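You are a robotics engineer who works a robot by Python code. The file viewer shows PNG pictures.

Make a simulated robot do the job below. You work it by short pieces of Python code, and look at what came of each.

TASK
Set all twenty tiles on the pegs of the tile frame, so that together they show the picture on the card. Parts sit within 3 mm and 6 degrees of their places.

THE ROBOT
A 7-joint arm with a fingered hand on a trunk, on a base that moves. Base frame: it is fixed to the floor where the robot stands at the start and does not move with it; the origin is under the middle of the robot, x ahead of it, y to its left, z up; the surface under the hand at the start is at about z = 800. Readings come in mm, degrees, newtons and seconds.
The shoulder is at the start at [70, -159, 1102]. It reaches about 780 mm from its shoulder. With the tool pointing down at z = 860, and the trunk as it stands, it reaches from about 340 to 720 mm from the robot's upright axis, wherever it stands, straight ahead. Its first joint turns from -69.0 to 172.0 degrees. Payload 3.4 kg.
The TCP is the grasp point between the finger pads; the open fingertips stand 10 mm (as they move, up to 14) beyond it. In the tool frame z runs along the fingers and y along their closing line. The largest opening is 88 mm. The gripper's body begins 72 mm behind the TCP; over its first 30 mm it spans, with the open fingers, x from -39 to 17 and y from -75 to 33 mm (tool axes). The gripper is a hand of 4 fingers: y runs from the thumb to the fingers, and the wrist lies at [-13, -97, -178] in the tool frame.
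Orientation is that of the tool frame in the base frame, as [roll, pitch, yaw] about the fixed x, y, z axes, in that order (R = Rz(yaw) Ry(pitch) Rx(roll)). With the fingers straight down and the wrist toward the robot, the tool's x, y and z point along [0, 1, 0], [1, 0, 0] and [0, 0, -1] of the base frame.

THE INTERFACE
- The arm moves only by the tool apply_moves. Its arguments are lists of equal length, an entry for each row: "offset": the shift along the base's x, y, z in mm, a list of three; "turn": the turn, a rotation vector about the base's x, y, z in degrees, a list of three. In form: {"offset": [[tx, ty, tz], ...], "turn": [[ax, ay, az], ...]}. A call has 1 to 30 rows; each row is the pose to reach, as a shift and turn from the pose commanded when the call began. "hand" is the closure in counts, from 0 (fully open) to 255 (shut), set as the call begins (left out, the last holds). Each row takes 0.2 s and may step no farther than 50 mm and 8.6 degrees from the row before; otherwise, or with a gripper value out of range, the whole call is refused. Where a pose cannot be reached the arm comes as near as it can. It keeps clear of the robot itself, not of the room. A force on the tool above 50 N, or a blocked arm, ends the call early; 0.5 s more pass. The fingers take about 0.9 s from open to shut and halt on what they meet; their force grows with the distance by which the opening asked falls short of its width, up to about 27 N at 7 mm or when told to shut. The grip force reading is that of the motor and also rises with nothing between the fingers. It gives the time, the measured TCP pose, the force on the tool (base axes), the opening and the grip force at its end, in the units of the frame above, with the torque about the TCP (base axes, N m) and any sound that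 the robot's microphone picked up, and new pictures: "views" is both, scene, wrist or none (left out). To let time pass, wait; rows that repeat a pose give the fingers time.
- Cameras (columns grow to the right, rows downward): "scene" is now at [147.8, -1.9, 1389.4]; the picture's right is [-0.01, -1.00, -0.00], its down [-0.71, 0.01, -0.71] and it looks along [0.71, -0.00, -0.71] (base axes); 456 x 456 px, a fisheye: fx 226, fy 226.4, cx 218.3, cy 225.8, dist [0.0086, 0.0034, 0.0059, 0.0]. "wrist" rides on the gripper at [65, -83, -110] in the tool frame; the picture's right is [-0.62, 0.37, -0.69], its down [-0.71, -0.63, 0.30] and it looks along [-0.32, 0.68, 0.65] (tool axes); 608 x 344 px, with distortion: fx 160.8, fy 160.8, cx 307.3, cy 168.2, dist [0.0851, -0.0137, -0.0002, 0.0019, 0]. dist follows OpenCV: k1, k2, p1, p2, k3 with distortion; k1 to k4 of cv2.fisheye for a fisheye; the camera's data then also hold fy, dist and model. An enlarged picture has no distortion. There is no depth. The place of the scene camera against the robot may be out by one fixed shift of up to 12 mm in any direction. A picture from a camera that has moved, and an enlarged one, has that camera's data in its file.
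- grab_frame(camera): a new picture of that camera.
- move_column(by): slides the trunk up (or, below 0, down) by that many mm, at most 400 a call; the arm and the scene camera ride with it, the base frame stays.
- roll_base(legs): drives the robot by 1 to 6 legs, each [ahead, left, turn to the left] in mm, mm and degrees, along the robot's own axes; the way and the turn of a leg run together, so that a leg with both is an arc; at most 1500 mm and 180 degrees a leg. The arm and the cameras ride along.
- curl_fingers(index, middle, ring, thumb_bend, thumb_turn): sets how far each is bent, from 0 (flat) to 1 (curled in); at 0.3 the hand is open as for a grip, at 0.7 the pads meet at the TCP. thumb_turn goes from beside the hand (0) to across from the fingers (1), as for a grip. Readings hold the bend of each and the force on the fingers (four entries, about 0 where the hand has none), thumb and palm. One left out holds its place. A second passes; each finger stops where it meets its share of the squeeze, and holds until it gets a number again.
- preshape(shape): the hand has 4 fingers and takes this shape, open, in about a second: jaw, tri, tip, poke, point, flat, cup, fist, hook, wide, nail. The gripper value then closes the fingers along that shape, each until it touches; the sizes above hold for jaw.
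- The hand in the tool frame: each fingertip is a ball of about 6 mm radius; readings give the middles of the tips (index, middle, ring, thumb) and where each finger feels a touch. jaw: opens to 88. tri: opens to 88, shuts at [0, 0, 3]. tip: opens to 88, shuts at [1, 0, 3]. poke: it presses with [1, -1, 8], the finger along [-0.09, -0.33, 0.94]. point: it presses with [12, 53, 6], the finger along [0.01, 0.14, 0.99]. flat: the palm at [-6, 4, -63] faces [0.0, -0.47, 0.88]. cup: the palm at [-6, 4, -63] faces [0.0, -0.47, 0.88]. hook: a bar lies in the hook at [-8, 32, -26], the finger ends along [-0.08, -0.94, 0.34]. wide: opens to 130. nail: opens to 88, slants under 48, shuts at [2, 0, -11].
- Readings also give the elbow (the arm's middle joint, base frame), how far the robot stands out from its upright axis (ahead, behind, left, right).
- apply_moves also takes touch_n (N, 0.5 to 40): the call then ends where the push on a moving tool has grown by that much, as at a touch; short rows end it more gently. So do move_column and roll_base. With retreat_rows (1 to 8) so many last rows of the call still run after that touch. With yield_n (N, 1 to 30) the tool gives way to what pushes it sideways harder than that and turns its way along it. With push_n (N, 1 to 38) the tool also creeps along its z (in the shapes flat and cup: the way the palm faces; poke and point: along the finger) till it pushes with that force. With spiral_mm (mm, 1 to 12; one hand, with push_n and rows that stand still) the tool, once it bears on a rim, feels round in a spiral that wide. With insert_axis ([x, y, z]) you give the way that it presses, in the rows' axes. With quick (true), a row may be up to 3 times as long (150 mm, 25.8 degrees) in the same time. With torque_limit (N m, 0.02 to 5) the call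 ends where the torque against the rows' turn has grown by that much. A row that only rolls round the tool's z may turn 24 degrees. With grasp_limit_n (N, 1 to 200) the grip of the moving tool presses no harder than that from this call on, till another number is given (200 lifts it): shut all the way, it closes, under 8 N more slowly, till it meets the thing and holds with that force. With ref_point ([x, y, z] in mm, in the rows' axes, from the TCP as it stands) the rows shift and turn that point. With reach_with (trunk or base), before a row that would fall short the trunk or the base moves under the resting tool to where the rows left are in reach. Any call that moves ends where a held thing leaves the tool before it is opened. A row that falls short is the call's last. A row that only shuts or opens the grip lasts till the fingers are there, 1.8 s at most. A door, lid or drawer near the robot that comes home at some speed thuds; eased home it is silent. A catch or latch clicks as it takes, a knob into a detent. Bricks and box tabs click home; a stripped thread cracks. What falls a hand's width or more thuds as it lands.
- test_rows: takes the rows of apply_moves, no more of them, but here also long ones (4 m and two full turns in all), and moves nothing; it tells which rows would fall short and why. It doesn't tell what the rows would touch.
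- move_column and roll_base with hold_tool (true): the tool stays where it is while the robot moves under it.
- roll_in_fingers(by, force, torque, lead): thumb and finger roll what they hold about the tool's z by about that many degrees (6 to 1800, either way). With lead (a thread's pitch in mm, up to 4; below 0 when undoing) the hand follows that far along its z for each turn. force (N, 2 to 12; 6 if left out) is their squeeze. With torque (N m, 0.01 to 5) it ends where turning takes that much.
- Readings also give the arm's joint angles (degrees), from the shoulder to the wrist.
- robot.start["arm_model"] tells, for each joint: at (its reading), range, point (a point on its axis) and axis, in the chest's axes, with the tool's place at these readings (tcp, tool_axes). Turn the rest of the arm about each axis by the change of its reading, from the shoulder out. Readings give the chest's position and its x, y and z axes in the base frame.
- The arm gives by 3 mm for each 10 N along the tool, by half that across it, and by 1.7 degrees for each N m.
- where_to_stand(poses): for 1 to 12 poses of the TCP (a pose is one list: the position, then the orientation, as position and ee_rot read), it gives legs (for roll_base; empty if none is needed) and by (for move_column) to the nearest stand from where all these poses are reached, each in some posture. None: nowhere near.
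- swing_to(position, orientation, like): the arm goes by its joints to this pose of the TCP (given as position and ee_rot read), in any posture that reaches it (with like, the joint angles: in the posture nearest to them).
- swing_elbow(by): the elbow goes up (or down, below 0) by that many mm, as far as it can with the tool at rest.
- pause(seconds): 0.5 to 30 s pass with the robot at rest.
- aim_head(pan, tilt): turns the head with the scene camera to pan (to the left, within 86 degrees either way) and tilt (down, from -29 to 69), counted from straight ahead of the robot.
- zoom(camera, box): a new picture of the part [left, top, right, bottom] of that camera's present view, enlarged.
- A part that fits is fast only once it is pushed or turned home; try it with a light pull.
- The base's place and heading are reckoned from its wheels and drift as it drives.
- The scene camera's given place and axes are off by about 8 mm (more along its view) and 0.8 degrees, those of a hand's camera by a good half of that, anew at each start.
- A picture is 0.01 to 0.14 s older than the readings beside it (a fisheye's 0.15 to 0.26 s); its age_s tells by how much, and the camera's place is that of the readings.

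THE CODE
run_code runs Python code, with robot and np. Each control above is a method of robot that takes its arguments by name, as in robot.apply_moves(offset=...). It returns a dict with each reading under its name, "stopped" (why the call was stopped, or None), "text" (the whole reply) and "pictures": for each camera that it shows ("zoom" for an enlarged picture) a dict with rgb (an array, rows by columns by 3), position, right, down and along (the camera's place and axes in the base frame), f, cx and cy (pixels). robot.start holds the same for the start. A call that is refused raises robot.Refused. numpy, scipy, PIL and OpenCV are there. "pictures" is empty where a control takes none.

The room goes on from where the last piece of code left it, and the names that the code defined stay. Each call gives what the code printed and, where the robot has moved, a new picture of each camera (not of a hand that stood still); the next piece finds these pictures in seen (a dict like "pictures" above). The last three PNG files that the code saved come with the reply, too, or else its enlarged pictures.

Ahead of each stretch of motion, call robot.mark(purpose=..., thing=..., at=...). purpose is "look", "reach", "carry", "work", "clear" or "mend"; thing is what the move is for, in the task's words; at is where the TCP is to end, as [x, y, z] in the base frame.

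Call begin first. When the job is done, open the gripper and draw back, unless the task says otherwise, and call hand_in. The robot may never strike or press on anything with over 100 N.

Request:
begin()

```text
The code runs in /workdir/runs/start0.
time: 0.0
position: [537.5, -112.7, 1064.5]
ee_rot: [180.0, 0.0, 90.1]
contact_force: [0.4, 0.7, 0.5]
wrist_torque: [-0.04, 0.01, -0.02]
grip_width: 87.5
gripper_force: 0.1
shape: jaw
bend: [0.3, 0.3, 0.3, 0.3, 0.97]
finger forces: [0.1, 0.0, 0.0, 0.1, 0.1, 0.1]
fingertips: [[4.5, 49.1, 2.1], [-8.8, 50.1, 3.0], [-23.5, 50.1, -0.2], [0.4, -50.5, 0.9]]
joint angles: [162.2, 10.1, 13.9, 104.0, -38.9, -27.9, 35.5]
elbow: [181.9, -200.8, 1358.2]
trunk travel left (down, up): [-725.0, 115.0]
robot x, y, heading: [0.3, -0.7, 0.0]
stands out: [601.0, 225.0, 226.0, 261.0]
chest position: [0.5, -1.5, 1102.1]
chest axes: [[1.0, 0.0, -0.0005], [0.0, 1.0, 0.0009], [0.0005, -0.0009, 1.0]]
head pan, tilt: [-0.4, 45.1]
at 0 s; pictures: scene, wrist
```

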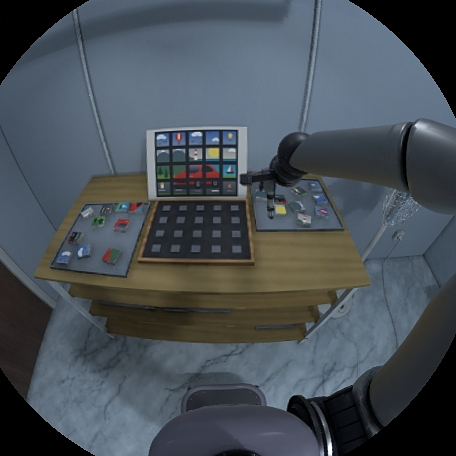

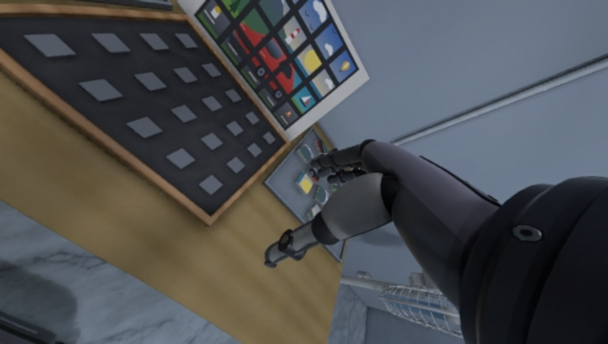

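```python
import pprint
print(robot.start.keys())
for k,v in robot.start.items():
    if k not in ('pictures','text'): print(k, v)
for k,v in robot.start['pictures'].items():
    print(k, {a:b for a,b in v.items() if a!='rgb'})
from PIL import Image
def save(im,name,s=1):
    I=Image.fromarray(np.asarray(im).astype(np.uint8))
    if s!=1: I=I.resize((int(I.width*s),int(I.height*s)),Image.LANCZOS)
    I.save(name)
Z={}
for n,b in dict(card=[140,118,256,206],left=[45,190,165,285],right=[240,160,355,245]).items():
    r=robot.zoom(camera='scene',box=b)
    Z[n]=r['pictures']['zoom']
    print(n,{a:b for a,b in Z[n].items() if a!='rgb'},Z[n]['rgb'].shape)
    save(Z[n]['rgb'],n+'.png')
```

```text
dict_keys(['stopped', 'text', 'time', 'position', 'ee_rot', 'contact_force', 'wrist_torque', 'grip_width', 'gripper_force', 'shape', 'bend', 'finger forces', 'fingertips', 'joint angles', 'elbow', 'trunk travel left (down, up)', 'robot x, y, heading', 'stands out', 'chest position', 'chest axes', 'head pan, tilt', 'pictures', 'arm_model'])
stopped None
time 0.0
position [537.5, -112.7, 1064.5]
ee_rot [180.0, 0.0, 90.1]
contact_force [0.4, 0.7, 0.5]
wrist_torque [-0.04, 0.01, -0.02]
grip_width 87.5
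gripper_force 0.1
shape jaw
bend [0.3, 0.3, 0.3, 0.3, 0.97]
finger forces [0.1, 0.0, 0.0, 0.1, 0.1, 0.1]
fingertips [[4.5, 49.1, 2.1], [-8.8, 50.1, 3.0], [-23.5, 50.1, -0.2], [0.4, -50.5, 0.9]]
joint angles [162.2, 10.1, 13.9, 104.0, -38.9, -27.9, 35.5]
elbow [181.9, -200.8, 1358.2]
trunk travel left (down, up) [-725.0, 115.0]
robot x, y, heading [0.3, -0.7, 0.0]
stands out [601.0, 225.0, 226.0, 261.0]
chest position [0.5, -1.5, 1102.1]
chest axes [[1.0, 0.0, -0.0005], [0.0, 1.0, 0.0009], [0.0005, -0.0009, 1.0]]
head pan, tilt [-0.4, 45.1]
arm_model {'at': [162.23, 10.06, 13.92, 104.02, -38.89, -27.94, 35.49], 'range': [[-66.0, 170.0], [-23.0, 147.0], [-147.0, 147.0], [2.0, 144.0], [-164.0, 164.0], [-115.0, 115.0], [-172.0, 172.0]], 'point': [[69.5, -91.2, 0.4], [69.5, -157.8, 0.4], [94.7, -172.4, 79.1], [180.2, -199.7, 255.5], [273.2, -177.5, 235.2], [439.5, -123.5, 140.7], [472.7, -123.5, 96.8]], 'axis': [[0.0, -1.0, 0.0009], [0.9524, -0.0003, -0.3048], [0.3001, -0.1739, 0.9379], [-0.1774, 0.9559, 0.234], [0.8366, 0.2717, -0.4756], [0.4635, -0.8139, 0.3503], [0.6023, -0.0006, -0.7983]], 'slides': [False, False, False, False, False, False, False], 'tcp': [536.5, -111.0, -37.1], 'tool_axes': [[-0.0001, 1.0, -0.0008], [1.0, 0.0001, 0.0006], [0.0006, -0.0008, -1.0]]}
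scene {'position': array([ 147.8,   -1.9, 1389.4]), 'right': array([-6.8e-03, -1.0e+00, -9.0e-04]), 'down': array([-0.7084,  0.0054, -0.7058]), 'along': array([ 0.7058, -0.0042, -0.7084]), 'f': 226.0, 'cx': 218.3, 'cy': 225.8, 'fy': 226.4, 'dist': array([0.0086, 0.0034, 0.0059, 0.    ]), 'model': 'fisheye', 'age_s': 0.17}
wrist {'position': array([ 454.8,  -46.4, 1174.4]), 'right': array([ 0.3696, -0.6191,  0.693 ]), 'down': array([-0.6295, -0.7153, -0.3034]), 'along': array([ 0.6834, -0.3241, -0.654 ]), 'f': 160.8, 'cx': 307.3, 'cy': 168.2, 'fy': 160.8, 'dist': array([ 0.0851, -0.0137, -0.0002,  0.0019,  0.    ]), 'model': 'radial', 'age_s': 0.027}
card {'position': array([ 147.8,   -1.9, 1389.4]), 'right': array([-6.8e-03, -1.0e+00, -9.0e-04]), 'down': array([-0.7084,  0.0054, -0.7058]), 'along': array([ 0.7058, -0.0042, -0.7084]), 'f': 795.3, 'cx': 310.8, 'cy': 476.7, 'age_s': 0.17} (456, 456, 3)
left {'position': array([ 147.8,   -1.9, 1389.4]), 'right': array([-6.8e-03, -1.0e+00, -9.0e-04]), 'down': array([-0.7084,  0.0054, -0.7058]), 'along': array([ 0.7058, -0.0042, -0.7084]), 'f': 615.8, 'cx': 603.9, 'cy': 185.9, 'age_s': 0.17} (456, 456, 3)
right {'position': array([ 147.8,   -1.9, 1389.4]), 'right': array([-6.8e-03, -1.0e+00, -9.0e-04]), 'down': array([-0.7084,  0.0054, -0.7058]), 'along': array([ 0.7058, -0.0042, -0.7084]), 'f': 742.7, 'cx': -71.8, 'cy': 318.8, 'age_s': 0.17} (456, 456, 3)
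at 0 s; pictures: card.png, left.png, right.png
```

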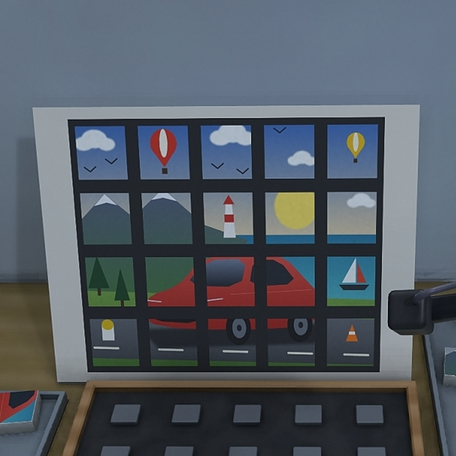

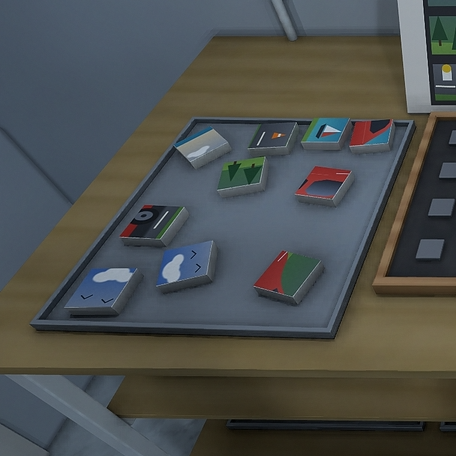

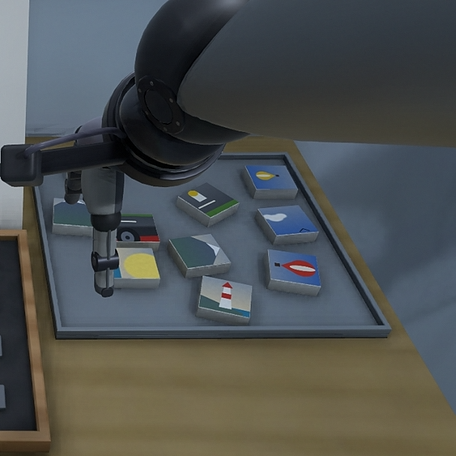

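```python
import cv2
def zoom(b,cam='scene'):
    return robot.zoom(camera=cam,box=[int(x) for x in b])['pictures']['zoom']
Z['frame']=zoom([135,175,260,275]); save(Z['frame']['rgb'],'frame.png',2)
Z['card']=zoom([150,122,245,202]); save(Z['card']['rgb'],'card.png',2)
Z['f1']=zoom([135,195,205,268]); save(Z['f1']['rgb'],'f1.png',2)
for n in ['frame','card','f1']: print(n,{a:b for a,b in Z[n].items() if a!='rgb'},Z[n]['rgb'].shape)
```

```text
frame {'position': array([ 147.8,   -1.9, 1389.4]), 'right': array([-6.8e-03, -1.0e+00, -9.0e-04]), 'down': array([-0.7084,  0.0054, -0.7058]), 'along': array([ 0.7058, -0.0042, -0.7084]), 'f': 782.9, 'cx': 307.4, 'cy': 230.7, 'age_s': 0.17} (456, 456, 3)
card {'position': array([ 147.8,   -1.9, 1389.4]), 'right': array([-6.8e-03, -1.0e+00, -9.0e-04]), 'down': array([-0.7084,  0.0054, -0.7058]), 'along': array([ 0.7058, -0.0042, -0.7084]), 'f': 984.2, 'cx': 330.3, 'cy': 530.2, 'age_s': 0.17} (456, 456, 3)
f1 {'position': array([ 147.8,   -1.9, 1389.4]), 'right': array([-6.8e-03, -1.0e+00, -9.0e-04]), 'down': array([-0.7084,  0.0054, -0.7058]), 'along': array([ 0.7058, -0.0042, -0.7084]), 'f': 1337.8, 'cx': 528.3, 'cy': 191.6, 'age_s': 0.17} (456, 456, 3)
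at 0 s; pictures: frame.png, card.png, f1.png
```

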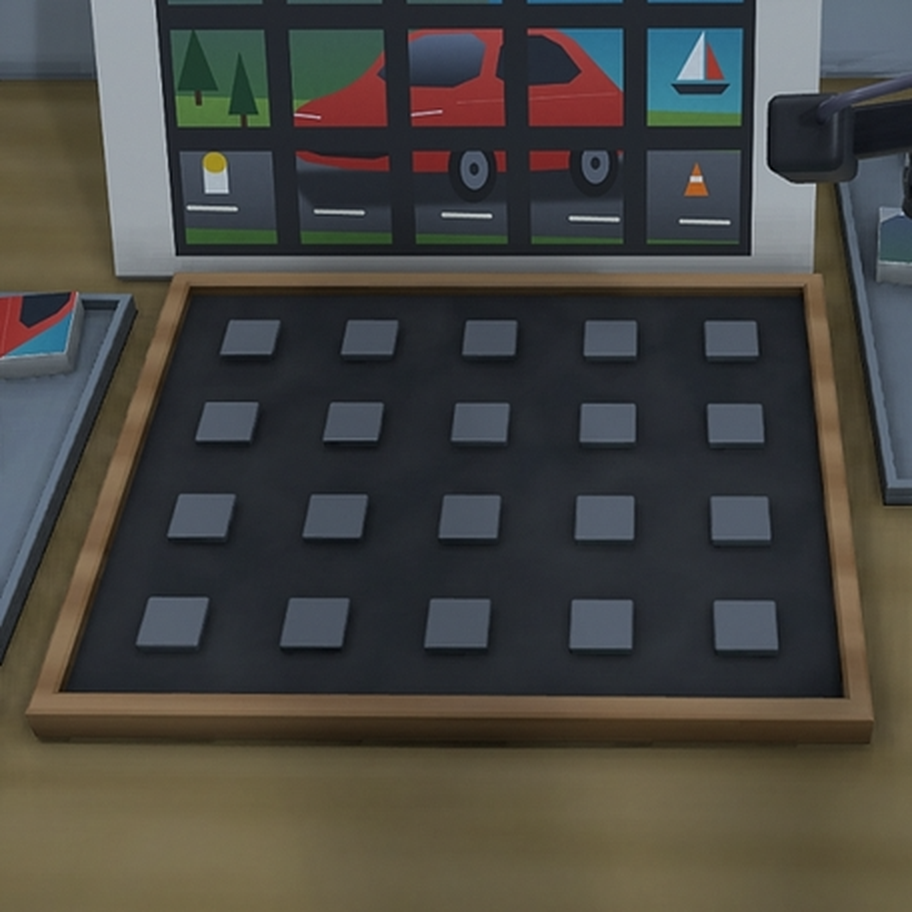

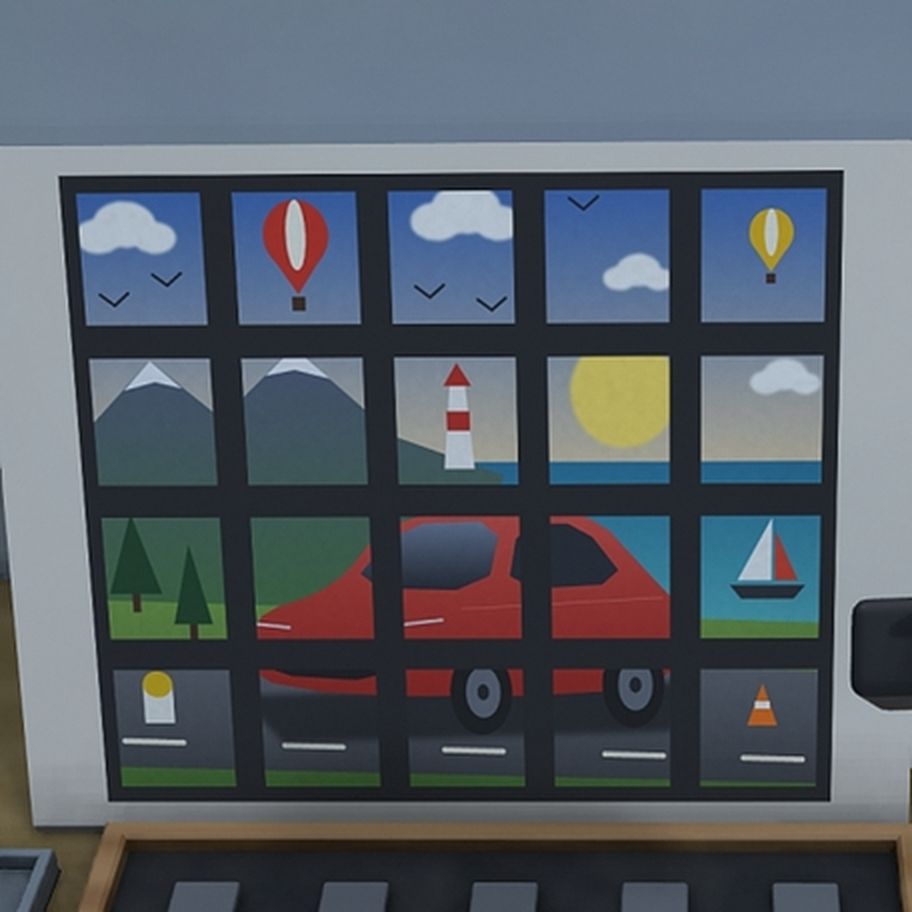

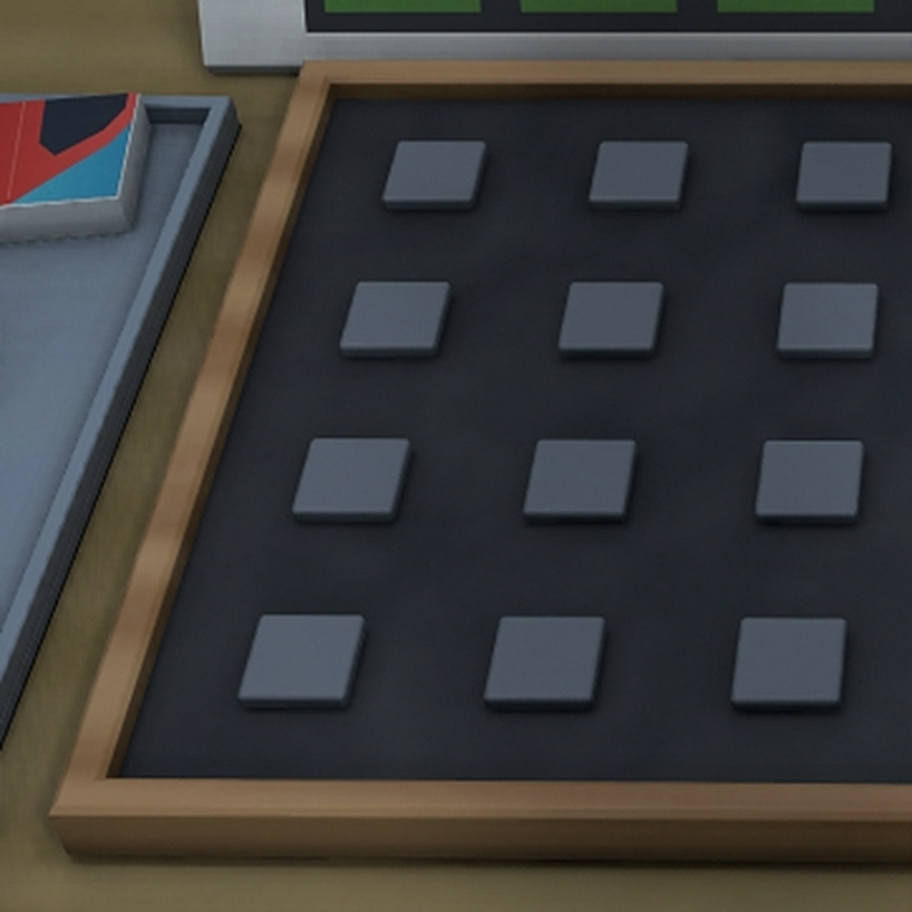

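```python
Z['l1']=zoom([72,195,148,245]); save(Z['l1']['rgb'],'l1.png',2)
Z['l2']=zoom([52,215,130,280]); save(Z['l2']['rgb'],'l2.png',2)
Z['r1']=zoom([250,170,335,235]); save(Z['r1']['rgb'],'r1.png',2)
for n in ['l1','l2','r1']: print(n,{a:b for a,b in Z[n].items() if a!='rgb'},Z[n]['rgb'].shape)
```

```text
l1 {'position': array([ 147.8,   -1.9, 1389.4]), 'right': array([-6.8e-03, -1.0e+00, -9.0e-04]), 'down': array([-0.7084,  0.0054, -0.7058]), 'along': array([ 0.7058, -0.0042, -0.7084]), 'f': 1046.6, 'cx': 791.9, 'cy': 259.4, 'age_s': 0.17} (456, 456, 3)
l2 {'position': array([ 147.8,   -1.9, 1389.4]), 'right': array([-6.8e-03, -1.0e+00, -9.0e-04]), 'down': array([-0.7084,  0.0054, -0.7058]), 'along': array([ 0.7058, -0.0042, -0.7084]), 'f': 898.8, 'cx': 825.6, 'cy': 119.5, 'age_s': 0.17} (456, 456, 3)
r1 {'position': array([ 147.8,   -1.9, 1389.4]), 'right': array([-6.8e-03, -1.0e+00, -9.0e-04]), 'down': array([-0.7084,  0.0054, -0.7058]), 'along': array([ 0.7058, -0.0042, -0.7084]), 'f': 1041.2, 'cx': -147.1, 'cy': 348.6, 'age_s': 0.17} (456, 456, 3)
at 0 s; pictures: l1.png, l2.png, r1.png
```

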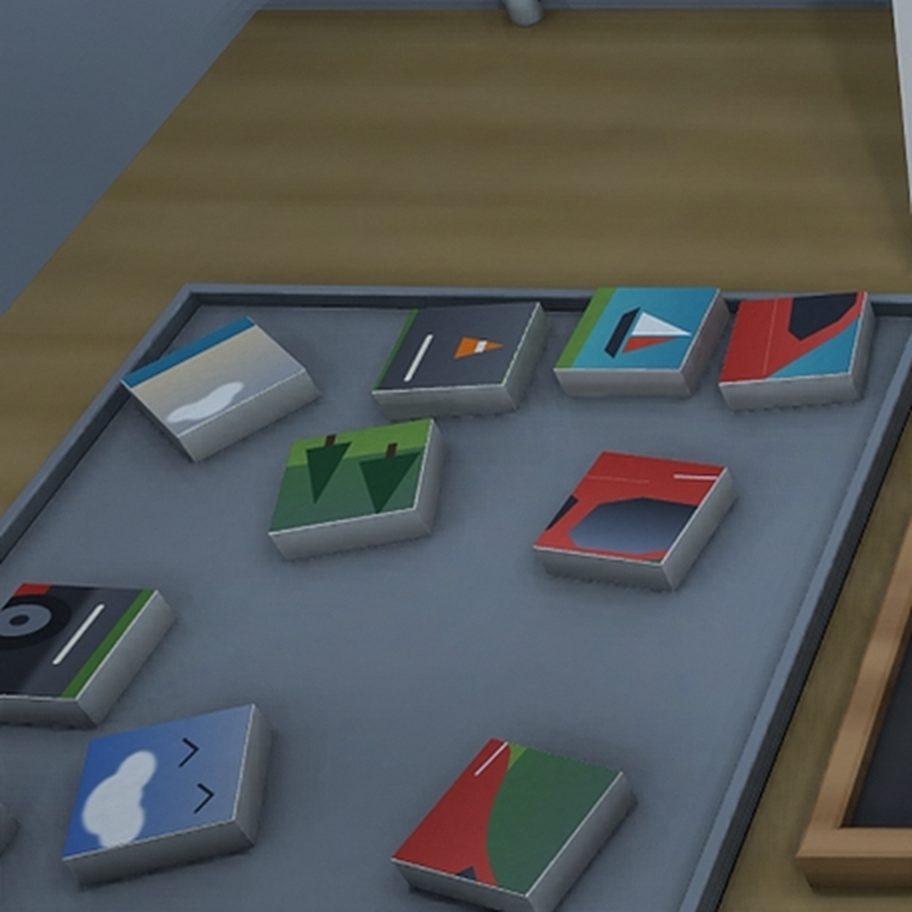

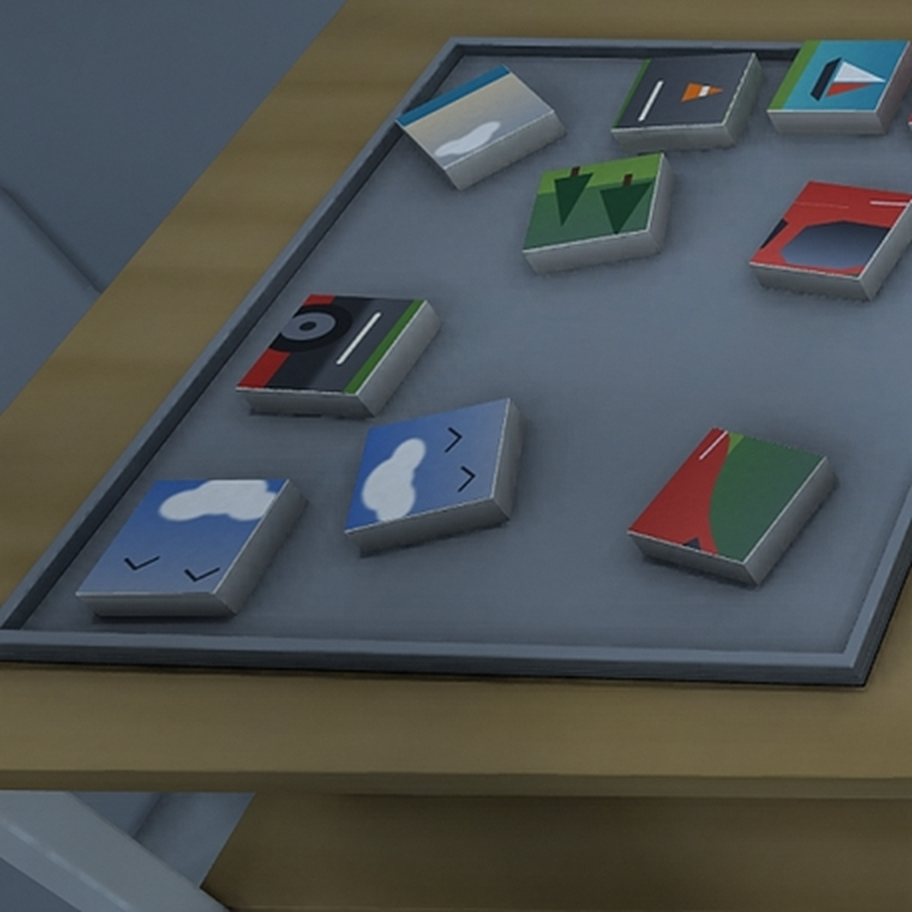

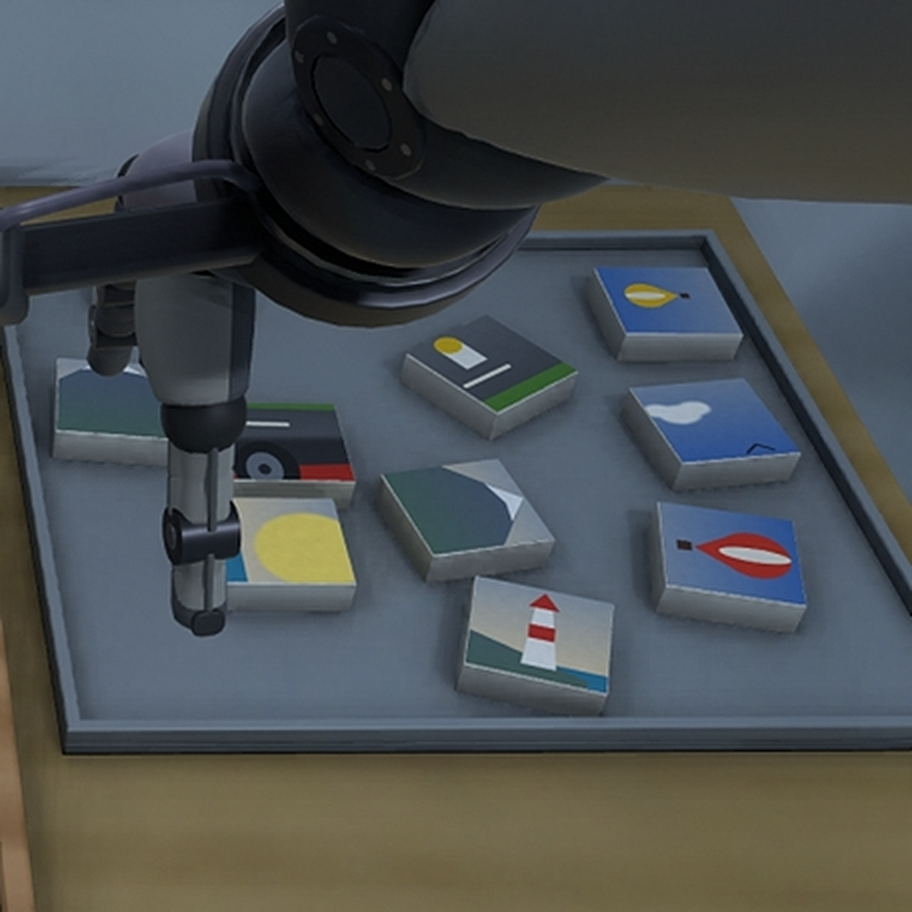

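```python
Z['w1']=zoom([0,0,300,230],'wrist'); save(Z['w1']['rgb'],'w1.png',2)
Z['w2']=zoom([255,115,375,235],'wrist'); save(Z['w2']['rgb'],'w2.png',2)
Z['w3']=zoom([140,80,300,235],'wrist'); save(Z['w3']['rgb'],'w3.png',2)
for n in ['w1','w2','w3']: print(n,{a:b for a,b in Z[n].items() if a!='rgb'},Z[n]['rgb'].shape)
```

```text
w1 {'position': array([ 454.8,  -46.4, 1174.4]), 'right': array([ 0.3696, -0.6191,  0.693 ]), 'down': array([-0.6295, -0.7153, -0.3034]), 'along': array([ 0.6834, -0.3241, -0.654 ]), 'f': 254.6, 'cx': 458.5, 'cy': 248.9, 'age_s': 0.027} (346, 608, 3)
w2 {'position': array([ 454.8,  -46.4, 1174.4]), 'right': array([ 0.3696, -0.6191,  0.693 ]), 'down': array([-0.6295, -0.7153, -0.3034]), 'along': array([ 0.6834, -0.3241, -0.654 ]), 'f': 468.8, 'cx': 282.5, 'cy': 153.5, 'age_s': 0.027} (346, 608, 3)
w3 {'position': array([ 454.8,  -46.4, 1174.4]), 'right': array([ 0.3696, -0.6191,  0.693 ]), 'down': array([-0.6295, -0.7153, -0.3034]), 'along': array([ 0.6834, -0.3241, -0.654 ]), 'f': 365.6, 'cx': 490.9, 'cy': 195.7, 'age_s': 0.027} (346, 608, 3)
at 0 s; pictures: w1.png, w2.png, w3.png
```

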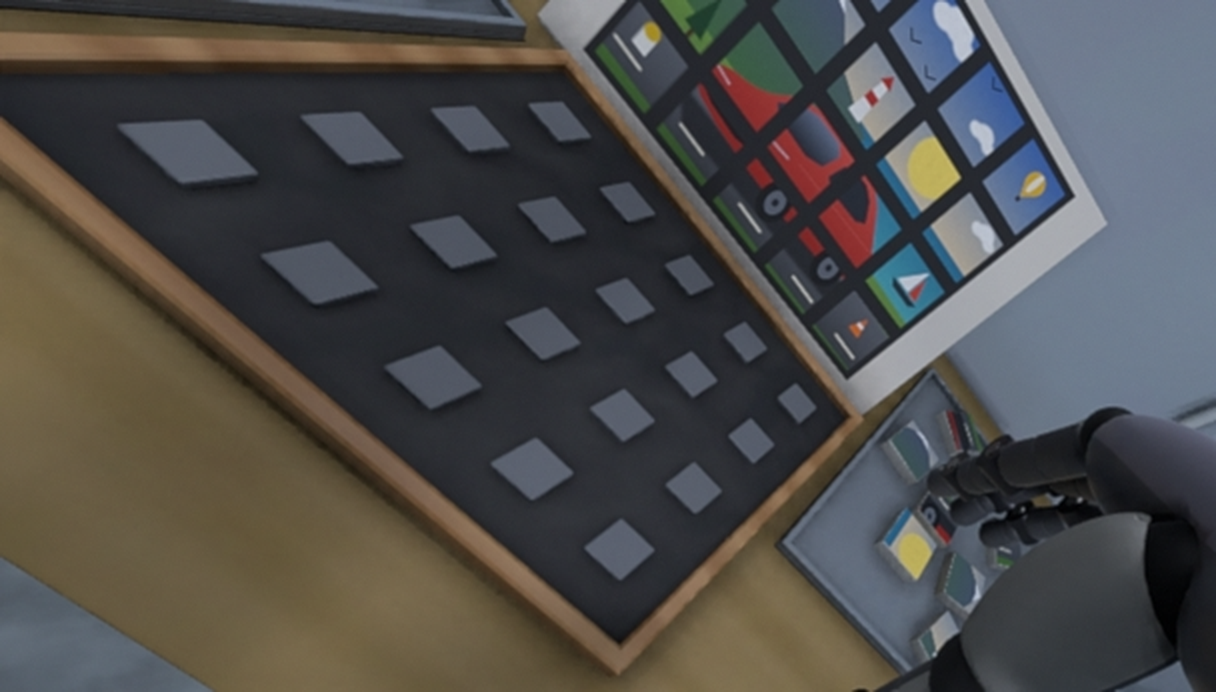

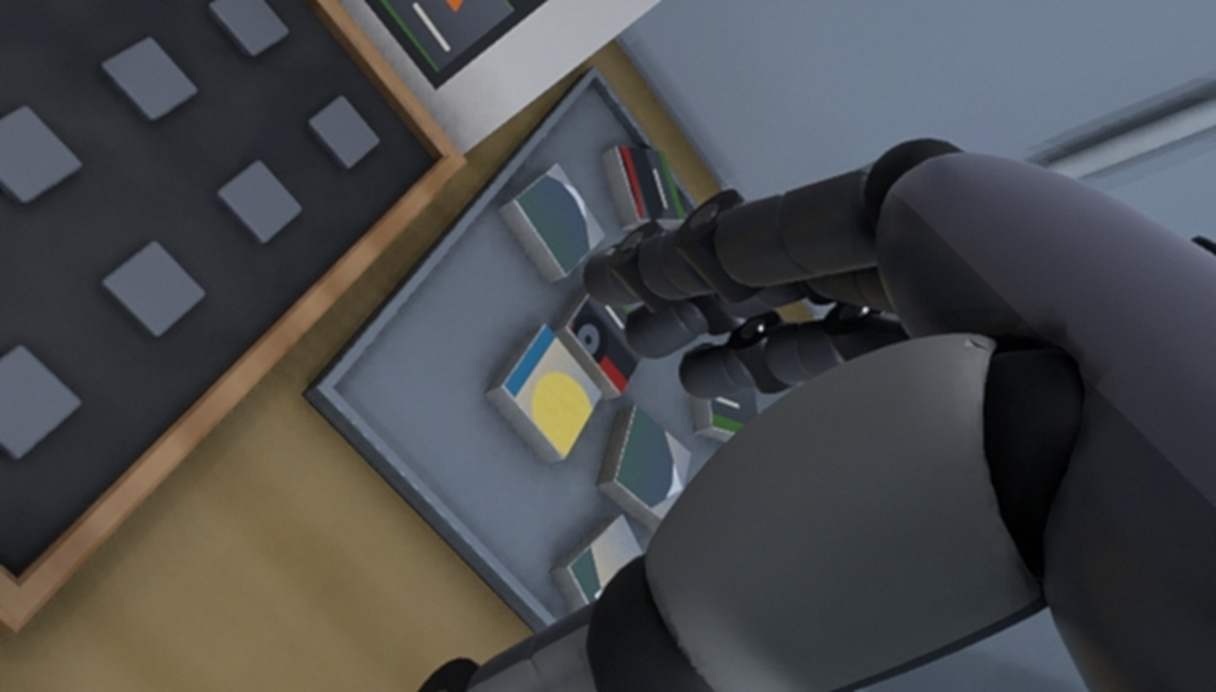

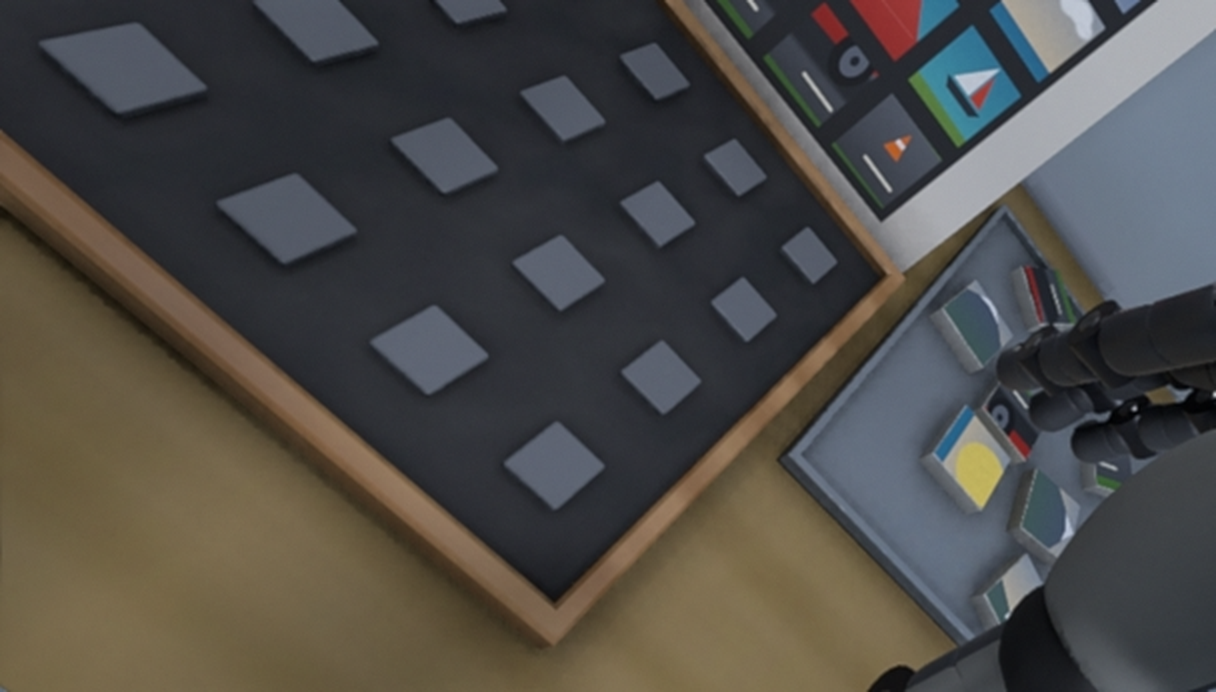

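```python
from scipy import ndimage as ndi, optimize as opt
from scipy.spatial.transform import Rotation as Rot
def camR(p):
    R=np.array([p['right'],p['down'],p['along']],float)
    U,S,Vt=np.linalg.svd(R); return U@Vt
def ray(p,uv):
    uv=np.atleast_2d(np.array(uv,float))
    d=np.c_[(uv[:,0]-p['cx'])/p['f'],(uv[:,1]-p['cy'])/p['f'],np.ones(len(uv))]@camR(p)
    return d/np.linalg.norm(d,axis=1)[:,None]
def onz(p,uv,z):
    d=ray(p,uv); o=np.array(p['position'],float)
    return o+d*((z-o[2])/d[:,2])[:,None]
def proj(p,X):
    X=np.atleast_2d(np.array(X,float)); c=(X-p['position'])@camR(p).T
    return np.c_[p['f']*c[:,0]/c[:,2]+p['cx'],p['f']*c[:,1]/c[:,2]+p['cy']]
def tri(ps,uvs):
    A=np.zeros((3,3));b=np.zeros(3)
    for p,uv in zip(ps,uvs):
        d=ray(p,uv)[0];M=np.eye(3)-np.outer(d,d);A+=M;b+=M@p['position']
    X=np.linalg.solve(A,b)
    return X,[np.linalg.norm(np.cross(X-p['position'],ray(p,uv)[0])) for p,uv in zip(ps,uvs)]
def blobcent(p,uv,rad):
    im=p['rgb'].astype(float).mean(2); u,v=int(round(uv[0])),int(round(uv[1]))
    sub=ndi.gaussian_filter(im,0.7)
    c=sub[v,u]; w=sub[max(0,v-rad):v+rad,max(0,u-rad):u+rad]
    bg=np.percentile(w,30)
    m=sub>(c+bg)/2
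    L,n=ndi.label(m); mm=L==L[v,u]
    yy,xx=np.nonzero(mm); return np.array([xx.mean(),yy.mean()]),mm.sum()
sc=[[(250,337),(370,337),(490,338),(610,338),(731,338)],[(227,421),(353,421),(481,422),(608,422),(735,423)],[(202,516),(335,516),(470,516),(605,517),(740,518)],[(173,622),(315,622),(458,623),(601,624),(745,625)]]
wr=[[(560,121),(627,201),(689,275),(745,342),(797,402)],[(470,128),(552,218),(625,300),(691,373),(751,440)],[(352,138),(453,241),(542,333),(622,415),(693,487)],[(188,152),(319,272),(433,377),(531,468),(619,548)]]
PS=np.zeros((4,5,2));PW=np.zeros((4,5,2))
for i in range(4):
    for j in range(5):
        PS[i,j],a=blobcent(Z['frame'],np.array(sc[i][j])/2,28); PW[i,j],b=blobcent(Z['w1'],np.array(wr[i][j])/2,35)
        X,e=tri([Z['frame'],Z['w1']],[PS[i,j],PW[i,j]])
        print(i,j,a,b,X.round(1),np.round(e,1))
```

```text
0 0 437 336 [777.4 186.  847.8] [3.7 3.7]
0 1 435 290 [768.5 120.7 854.5] [4.2 4.2]
0 2 459 245 [754.5  56.3 865.8] [4.1 4.1]
0 3 445 222 [728.6  -5.4 888.5] [3.6 3.6]
0 4 435 194 [693.9 -59.5 920.3] [1.3 1.3]
1 0 512 491 [712.5 187.  849.8] [2.7 2.7]
1 1 511 404 [705.  122.1 856.4] [2.9 2.9]
1 2 518 355 [694.3  58.3 865.7] [2.6 2.6]
1 3 522 305 [678.7  -3.1 881.1] [1.9 1.9]
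1 4 522 267 [662.5 -59.5 897.5] [0.1 0.1]
2 0 600 758 [649.2 188.6 850.8] [1.5 1.5]
2 1 626 612 [643.3 124.4 856. ] [1.5 1.5]
2 2 601 513 [636.3  61.1 862.9] [1.2 1.2]
2 3 632 440 [ 6.267e+02 -3.000e-01  8.730e+02] [0.5 0.5]
2 4 628 368 [618.9 -58.7 881.5] [1.1 1.1]
3 0 723 1270 [586.8 191.  850.1] [0.2 0.2]
3 1 723 995 [582.1 126.8 855.3] [0.3 0.3]
3 2 723 798 [577.1  63.9 860.5] [0. 0.]
3 3 730 662 [571.6   2.4 866.5] [0.8 0.8]
3 4 763 555 [567.2 -57.4 870.7] [1.9 1.9]
at 0 s; pictures: none, as the robot has not moved
```

```python
def fitgrid(p,uv):
    # unknown: small camera rotation(2 tilt), grid origin xy, yaw, pitch ratio, with z fixed 820
    def res(q):
        pp=dict(p); R=camR(p)@Rot.from_rotvec(np.radians([q[0],q[1],0])).as_matrix().T
        pp['right'],pp['down'],pp['along']=R
        I,J=np.mgrid[0:4,0:5]
        a=(1.5-I)*q[5]; b=(2-J)*q[6]; c,s=np.cos(np.radians(q[4])),np.sin(np.radians(q[4]))
        X=np.c_[(q[2]+c*a-s*b).ravel(),(q[3]+s*a+c*b).ravel(),np.full(20,820.)]
        return (proj(pp,X)-uv.reshape(-1,2)).ravel()
    r=opt.least_squares(res,[0,0,700,60,0,66,66]); return r.x.round(2),np.std(r.fun).round(2)
print(fitgrid(Z['frame'],PS)); print(fitgrid(Z['w1'],PW))
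def toolR(r): return Rot.from_euler('xyz',r['ee_rot'],degrees=True).as_matrix()
r0=robot.start
tips=np.array(r0['fingertips'])@toolR(r0).T+r0['position']
Z['h']=zoom([240,160,300,225])
im=cv2.resize(Z['h']['rgb'],None,fx=2,fy=2,interpolation=cv2.INTER_CUBIC)
for t in proj(Z['h'],tips): cv2.circle(im,tuple(int(x) for x in (t*2+.5)),3,(255,0,0),-1)
save(im,'h.png')
Z['wh']=zoom([240,130,380,280],'wrist')
im=cv2.resize(Z['wh']['rgb'],None,fx=2,fy=2,interpolation=cv2.INTER_CUBIC)
for t in proj(Z['wh'],tips): cv2.circle(im,tuple(int(x) for x in (t*2+.5)),3,(255,0,0),-1)
save(im,'wh.png')
S=robot.start['pictures']['scene']
Z['all']=zoom([30,150,380,350]); save(Z['all']['rgb'],'all.png',2)
print(Z['all']['f'],Z['all']['cx'],Z['all']['cy'])
```

```text
(array([ 6.100e-01,  7.000e-01,  6.986e+02,  7.185e+01, -1.450e+00,
        6.637e+01,  6.631e+01]), np.float64(0.14))
(array([ 6.0000e-02, -5.1000e-01,  6.9813e+02,  7.4130e+01, -2.6800e+00,
        6.7830e+01,  6.7840e+01]), np.float64(0.08))
204.5 255.0 190.6
at 0 s; pictures: h.png, wh.png, all.png
```

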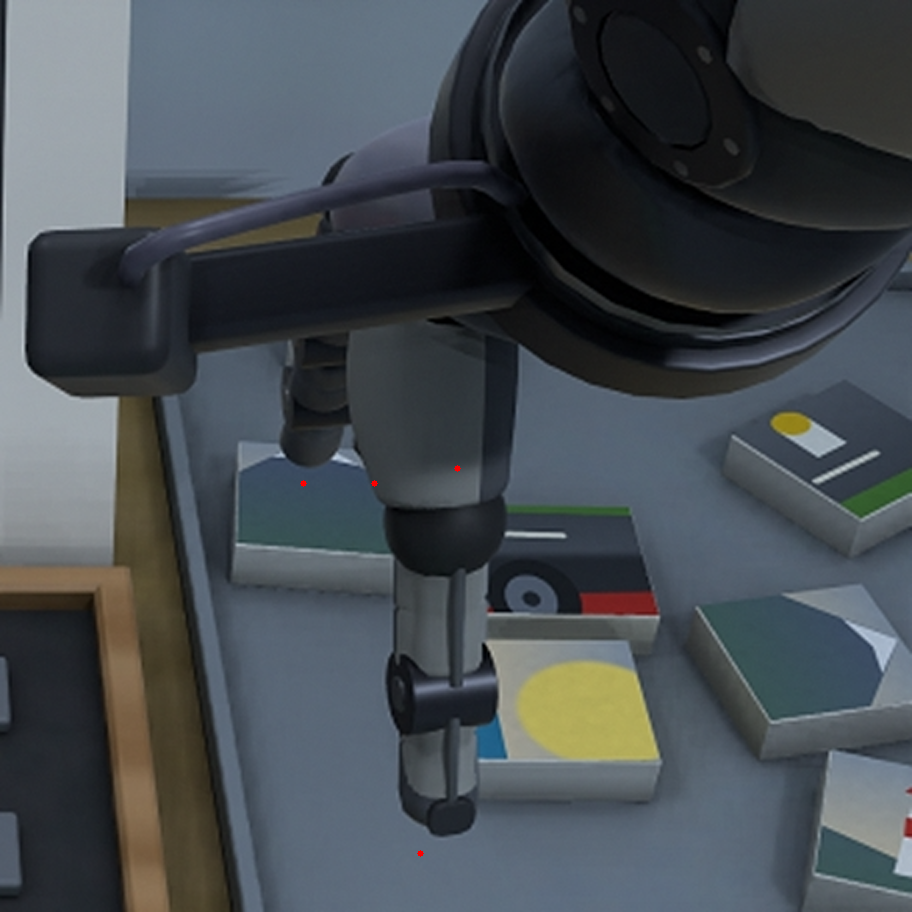

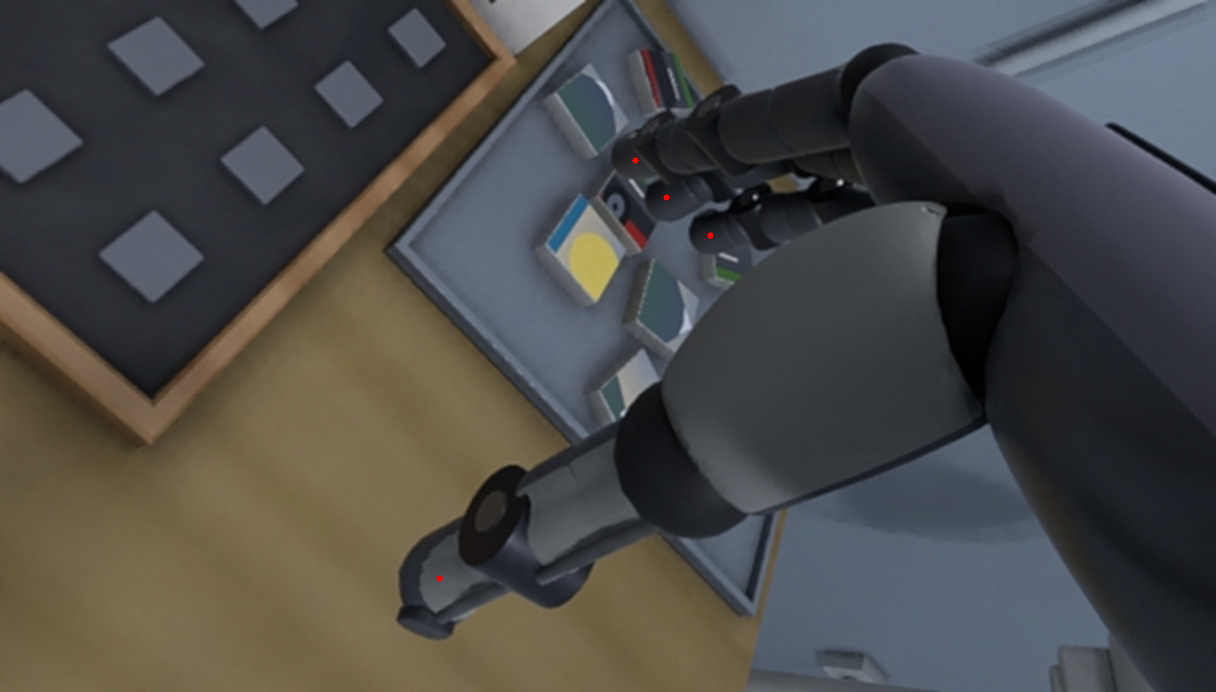

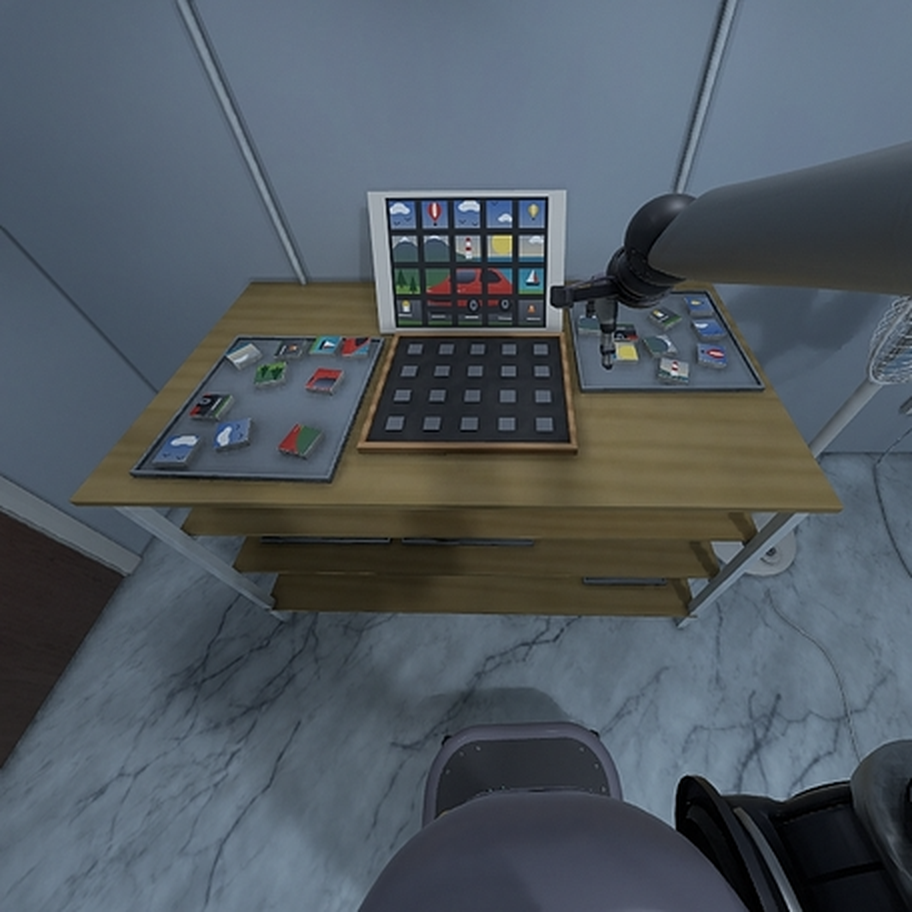

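```python
def corr(p,e):
    # e: 3 rot (deg, camera axes), 3 shift (mm, camera axes)
    R0=camR(p); R=Rot.from_rotvec(np.radians(e[:3])).as_matrix().T@R0
    q=dict(p); q['right'],q['down'],q['along']=R; q['position']=np.array(p['position'],float)+R0.T@np.array(e[3:6]); return q
def gridpts(g,pitch,z):
    I,J=np.mgrid[0:4,0:5]; a=(1.5-I)*pitch; b=(2-J)*pitch; c,s=np.cos(np.radians(g[2])),np.sin(np.radians(g[2]))
    return np.c_[(g[0]+c*a-s*b).ravel(),(g[1]+s*a+c*b).ravel(),np.full(20,z)]
def res(q):
    es,ew,g,pitch,z=q[:6],q[6:12],q[12:15],q[15],q[16]
    X=gridpts(g,pitch,z)
    r=[(proj(corr(Z['frame'],es),X)-PS.reshape(-1,2)).ravel()/0.2,(proj(corr(Z['w1'],ew),X)-PW.reshape(-1,2)).ravel()/0.15,
       es/np.array([.6,.6,.6,8,8,10]),ew/np.array([.4,.4,.4,3,3,4]),
       (proj(corr(Z['h'],es),tips[[0,3]])*2-np.array([[310,436],[436,795]])).ravel()/12,
       (proj(corr(Z['wh'],ew),tips)*2-np.array([[635,157],[667,199],[711,233],[437,575]])).ravel()/5]
    return np.concatenate(r)
r=opt.least_squares(res,np.r_[np.zeros(12),700,70,-2,66,820]); q=r.x
sd=np.sqrt(np.diag(np.linalg.inv(r.jac.T@r.jac)))
np.set_printoptions(suppress=True,precision=2,linewidth=160)
print(q,sd,r.fun[-24:],sep='\n')
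ES,EW,G,PITCH,ZP=q[:6],q[6:12],q[12:15],q[15],q[16]
def topview(p,z,x0,x1,y0,y1,s):
    xs=np.arange(x1,x0,-1/s); ys=np.arange(y1,y0,-1/s); XX,YY=np.meshgrid(xs,ys,indexing='ij')
    uv=proj(p,np.c_[XX.ravel(),YY.ravel(),np.full(XX.size,z)]).astype(np.float32).reshape(XX.shape+(2,))
    return cv2.remap(np.ascontiguousarray(p['rgb']),uv[...,0],uv[...,1],cv2.INTER_CUBIC)
tv=topview(corr(Z['all'],ES),ZP,350,1050,-500,700,1)
for n in ['left','right','frame']:
    t=topview(corr(Z[n],ES),ZP,350,1050,-500,700,1); m=ndi.binary_erosion(t.sum(2)>0,iterations=4); tv[m]=t[m]
for x in range(400,1050,100): cv2.line(tv,(0,1050-x),(1200,1050-x),(255,255,0),1); cv2.putText(tv,str(x),(0,1050-x),0,.5,(255,255,0))
for y in range(-400,700,100): cv2.line(tv,(700-y,0),(700-y,700),(255,255,0),1); cv2.putText(tv,str(y),(700-y,15),0,.5,(255,255,0))
save(tv,'tv.png')
```

```text
[ -0.74   0.11   1.    -6.07   0.67  -5.62   0.62   0.21  -0.09  -0.6    2.55   1.17 687.74  69.73  -2.25  65.48 830.32]
[0.06 0.2  0.2  2.52 1.46 7.46 0.2  0.1  0.18 0.52 0.8  1.48 4.75 2.6  0.28 1.26 6.58]
[-1.24  0.18  1.67 -0.76  0.08 -0.56  1.56  0.52 -0.22 -0.2   0.85  0.29  0.64 -0.13  0.49  0.34  0.    0.09 -0.18 -0.7  -0.13  0.11 -0.1   0.1 ]
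at 0 s; pictures: tv.png
```

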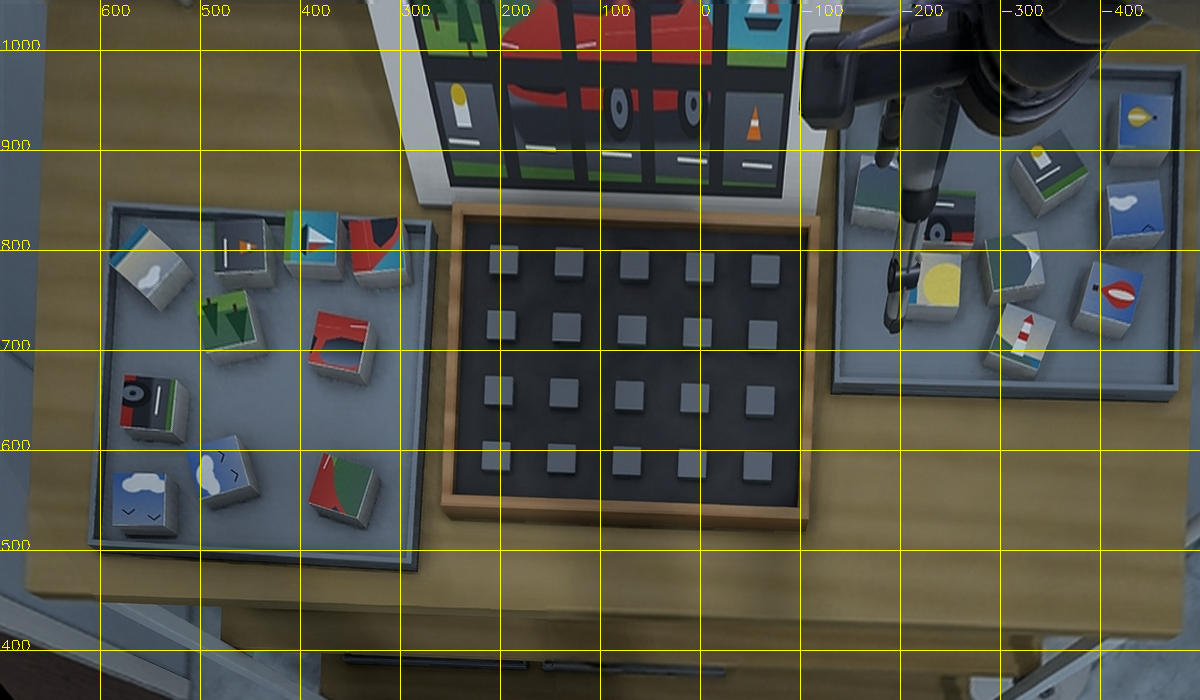

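```python
pa=corr(Z['all'],ES)
for n,uv,zs in [('legL',(278,618),[0]),('legR',(688,624),[0]),('shelf3L',(272,608),[50,100,150]),('shelf3R',(692,614),[50,100,150]),('shelf2L',(236,570),[300,350,400]),('shelf1L',(184,532),[550,600,650]),('basefront',(520,723),[100,200,300,400]),('baseL',(426,800),[100,200,300,400]),('baseR',(620,800),[100,200,300,400]),('chest',(520,795),[900,1000,1100,1200]),('fan',(770,555),[0]),('wallfloor',(850,452),[0]),('tabL',(73,500),[815]),('tabR',(842,508),[815]),('cardTL',(368,192),[1050,1100,1150]),('cardBL',(379,333),[815])]:
    for z in zs: print(n,onz(pa,np.array(uv)/2,z)[0])
Z['b']=zoom([160,340,300,456]); save(Z['b']['rgb'],'b.png',2)
for P in [[[935,-440,840,180,0,90]],[[950,-200,840,180,0,90]],[[950,-200,840,180,0,90],[790,200,840,180,0,90],[935,-440,840,180,0,90]],[[790,550,840,180,0,90],[790,-60,840,180,0,90]]]:
    print(robot.where_to_stand(poses=P)['text'])
```

```text
legL [509.69 722.54   0.  ]
legR [ 464.33 -519.7     0.  ]
shelf3L [523.92 724.88  50.  ]
shelf3L [509.76 698.05 100.  ]
shelf3L [495.59 671.21 150.  ]
shelf3R [ 478.29 -520.93   50.  ]
shelf3R [ 465.82 -501.38  100.  ]
shelf3R [ 453.35 -481.83  150.  ]
shelf2L [545.39 719.12 300.  ]
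shelf2L [527.   686.41 350.  ]
shelf2L [508.61 653.7  400.  ]
shelf1L [535.22 702.58 550.  ]
shelf1L [511.98 661.16 600.  ]
shelf1L [488.73 619.73 650.  ]
basefront [239.51  -6.83 100.  ]
basefront [232.07  -5.98 200.  ]
basefront [224.64  -5.13 300.  ]
basefront [217.21  -4.27 400.  ]
baseL [112.92 206.08 100.  ]
baseL [115.28 190.47 200.  ]
baseL [117.64 174.85 300.  ]
baseL [119.99 159.24 400.  ]
baseR [ 104.22 -222.3   100.  ]
baseR [ 107.25 -204.78  200.  ]
baseR [ 110.28 -187.26  300.  ]
baseR [ 113.31 -169.74  400.  ]
chest [133.13   1.76 900.  ]
chest [ 135.22    2.25 1000.  ]
chest [ 137.3     2.75 1100.  ]
chest [ 139.38    3.24 1200.  ]
fan [ 659.96 -857.52    0.  ]
wallfloor [ 1055.5  -1364.19     0.  ]
tabL [468.44 685.17 815.  ]
tabR [ 423.72 -492.35  815.  ]
cardTL [1050.96  293.91 1050.  ]
cardTL [ 918.62  251.67 1100.  ]
cardTL [ 786.29  209.43 1150.  ]
cardBL [864.04 289.29 815.  ]
legs: [[300.0, -750.0, 0.0], [0.0, 0.0, 90.0]]
by: 0.0
legs: [[150.0, -150.0, 0.0], [0.0, 0.0, 60.0]]
by: -100.0
legs: None
by: None
legs: [[225.0, 150.0, 0.0], [0.0, 0.0, 90.0]]
by: 0.0
at 0 s; pictures: scene, wrist, b.png
```

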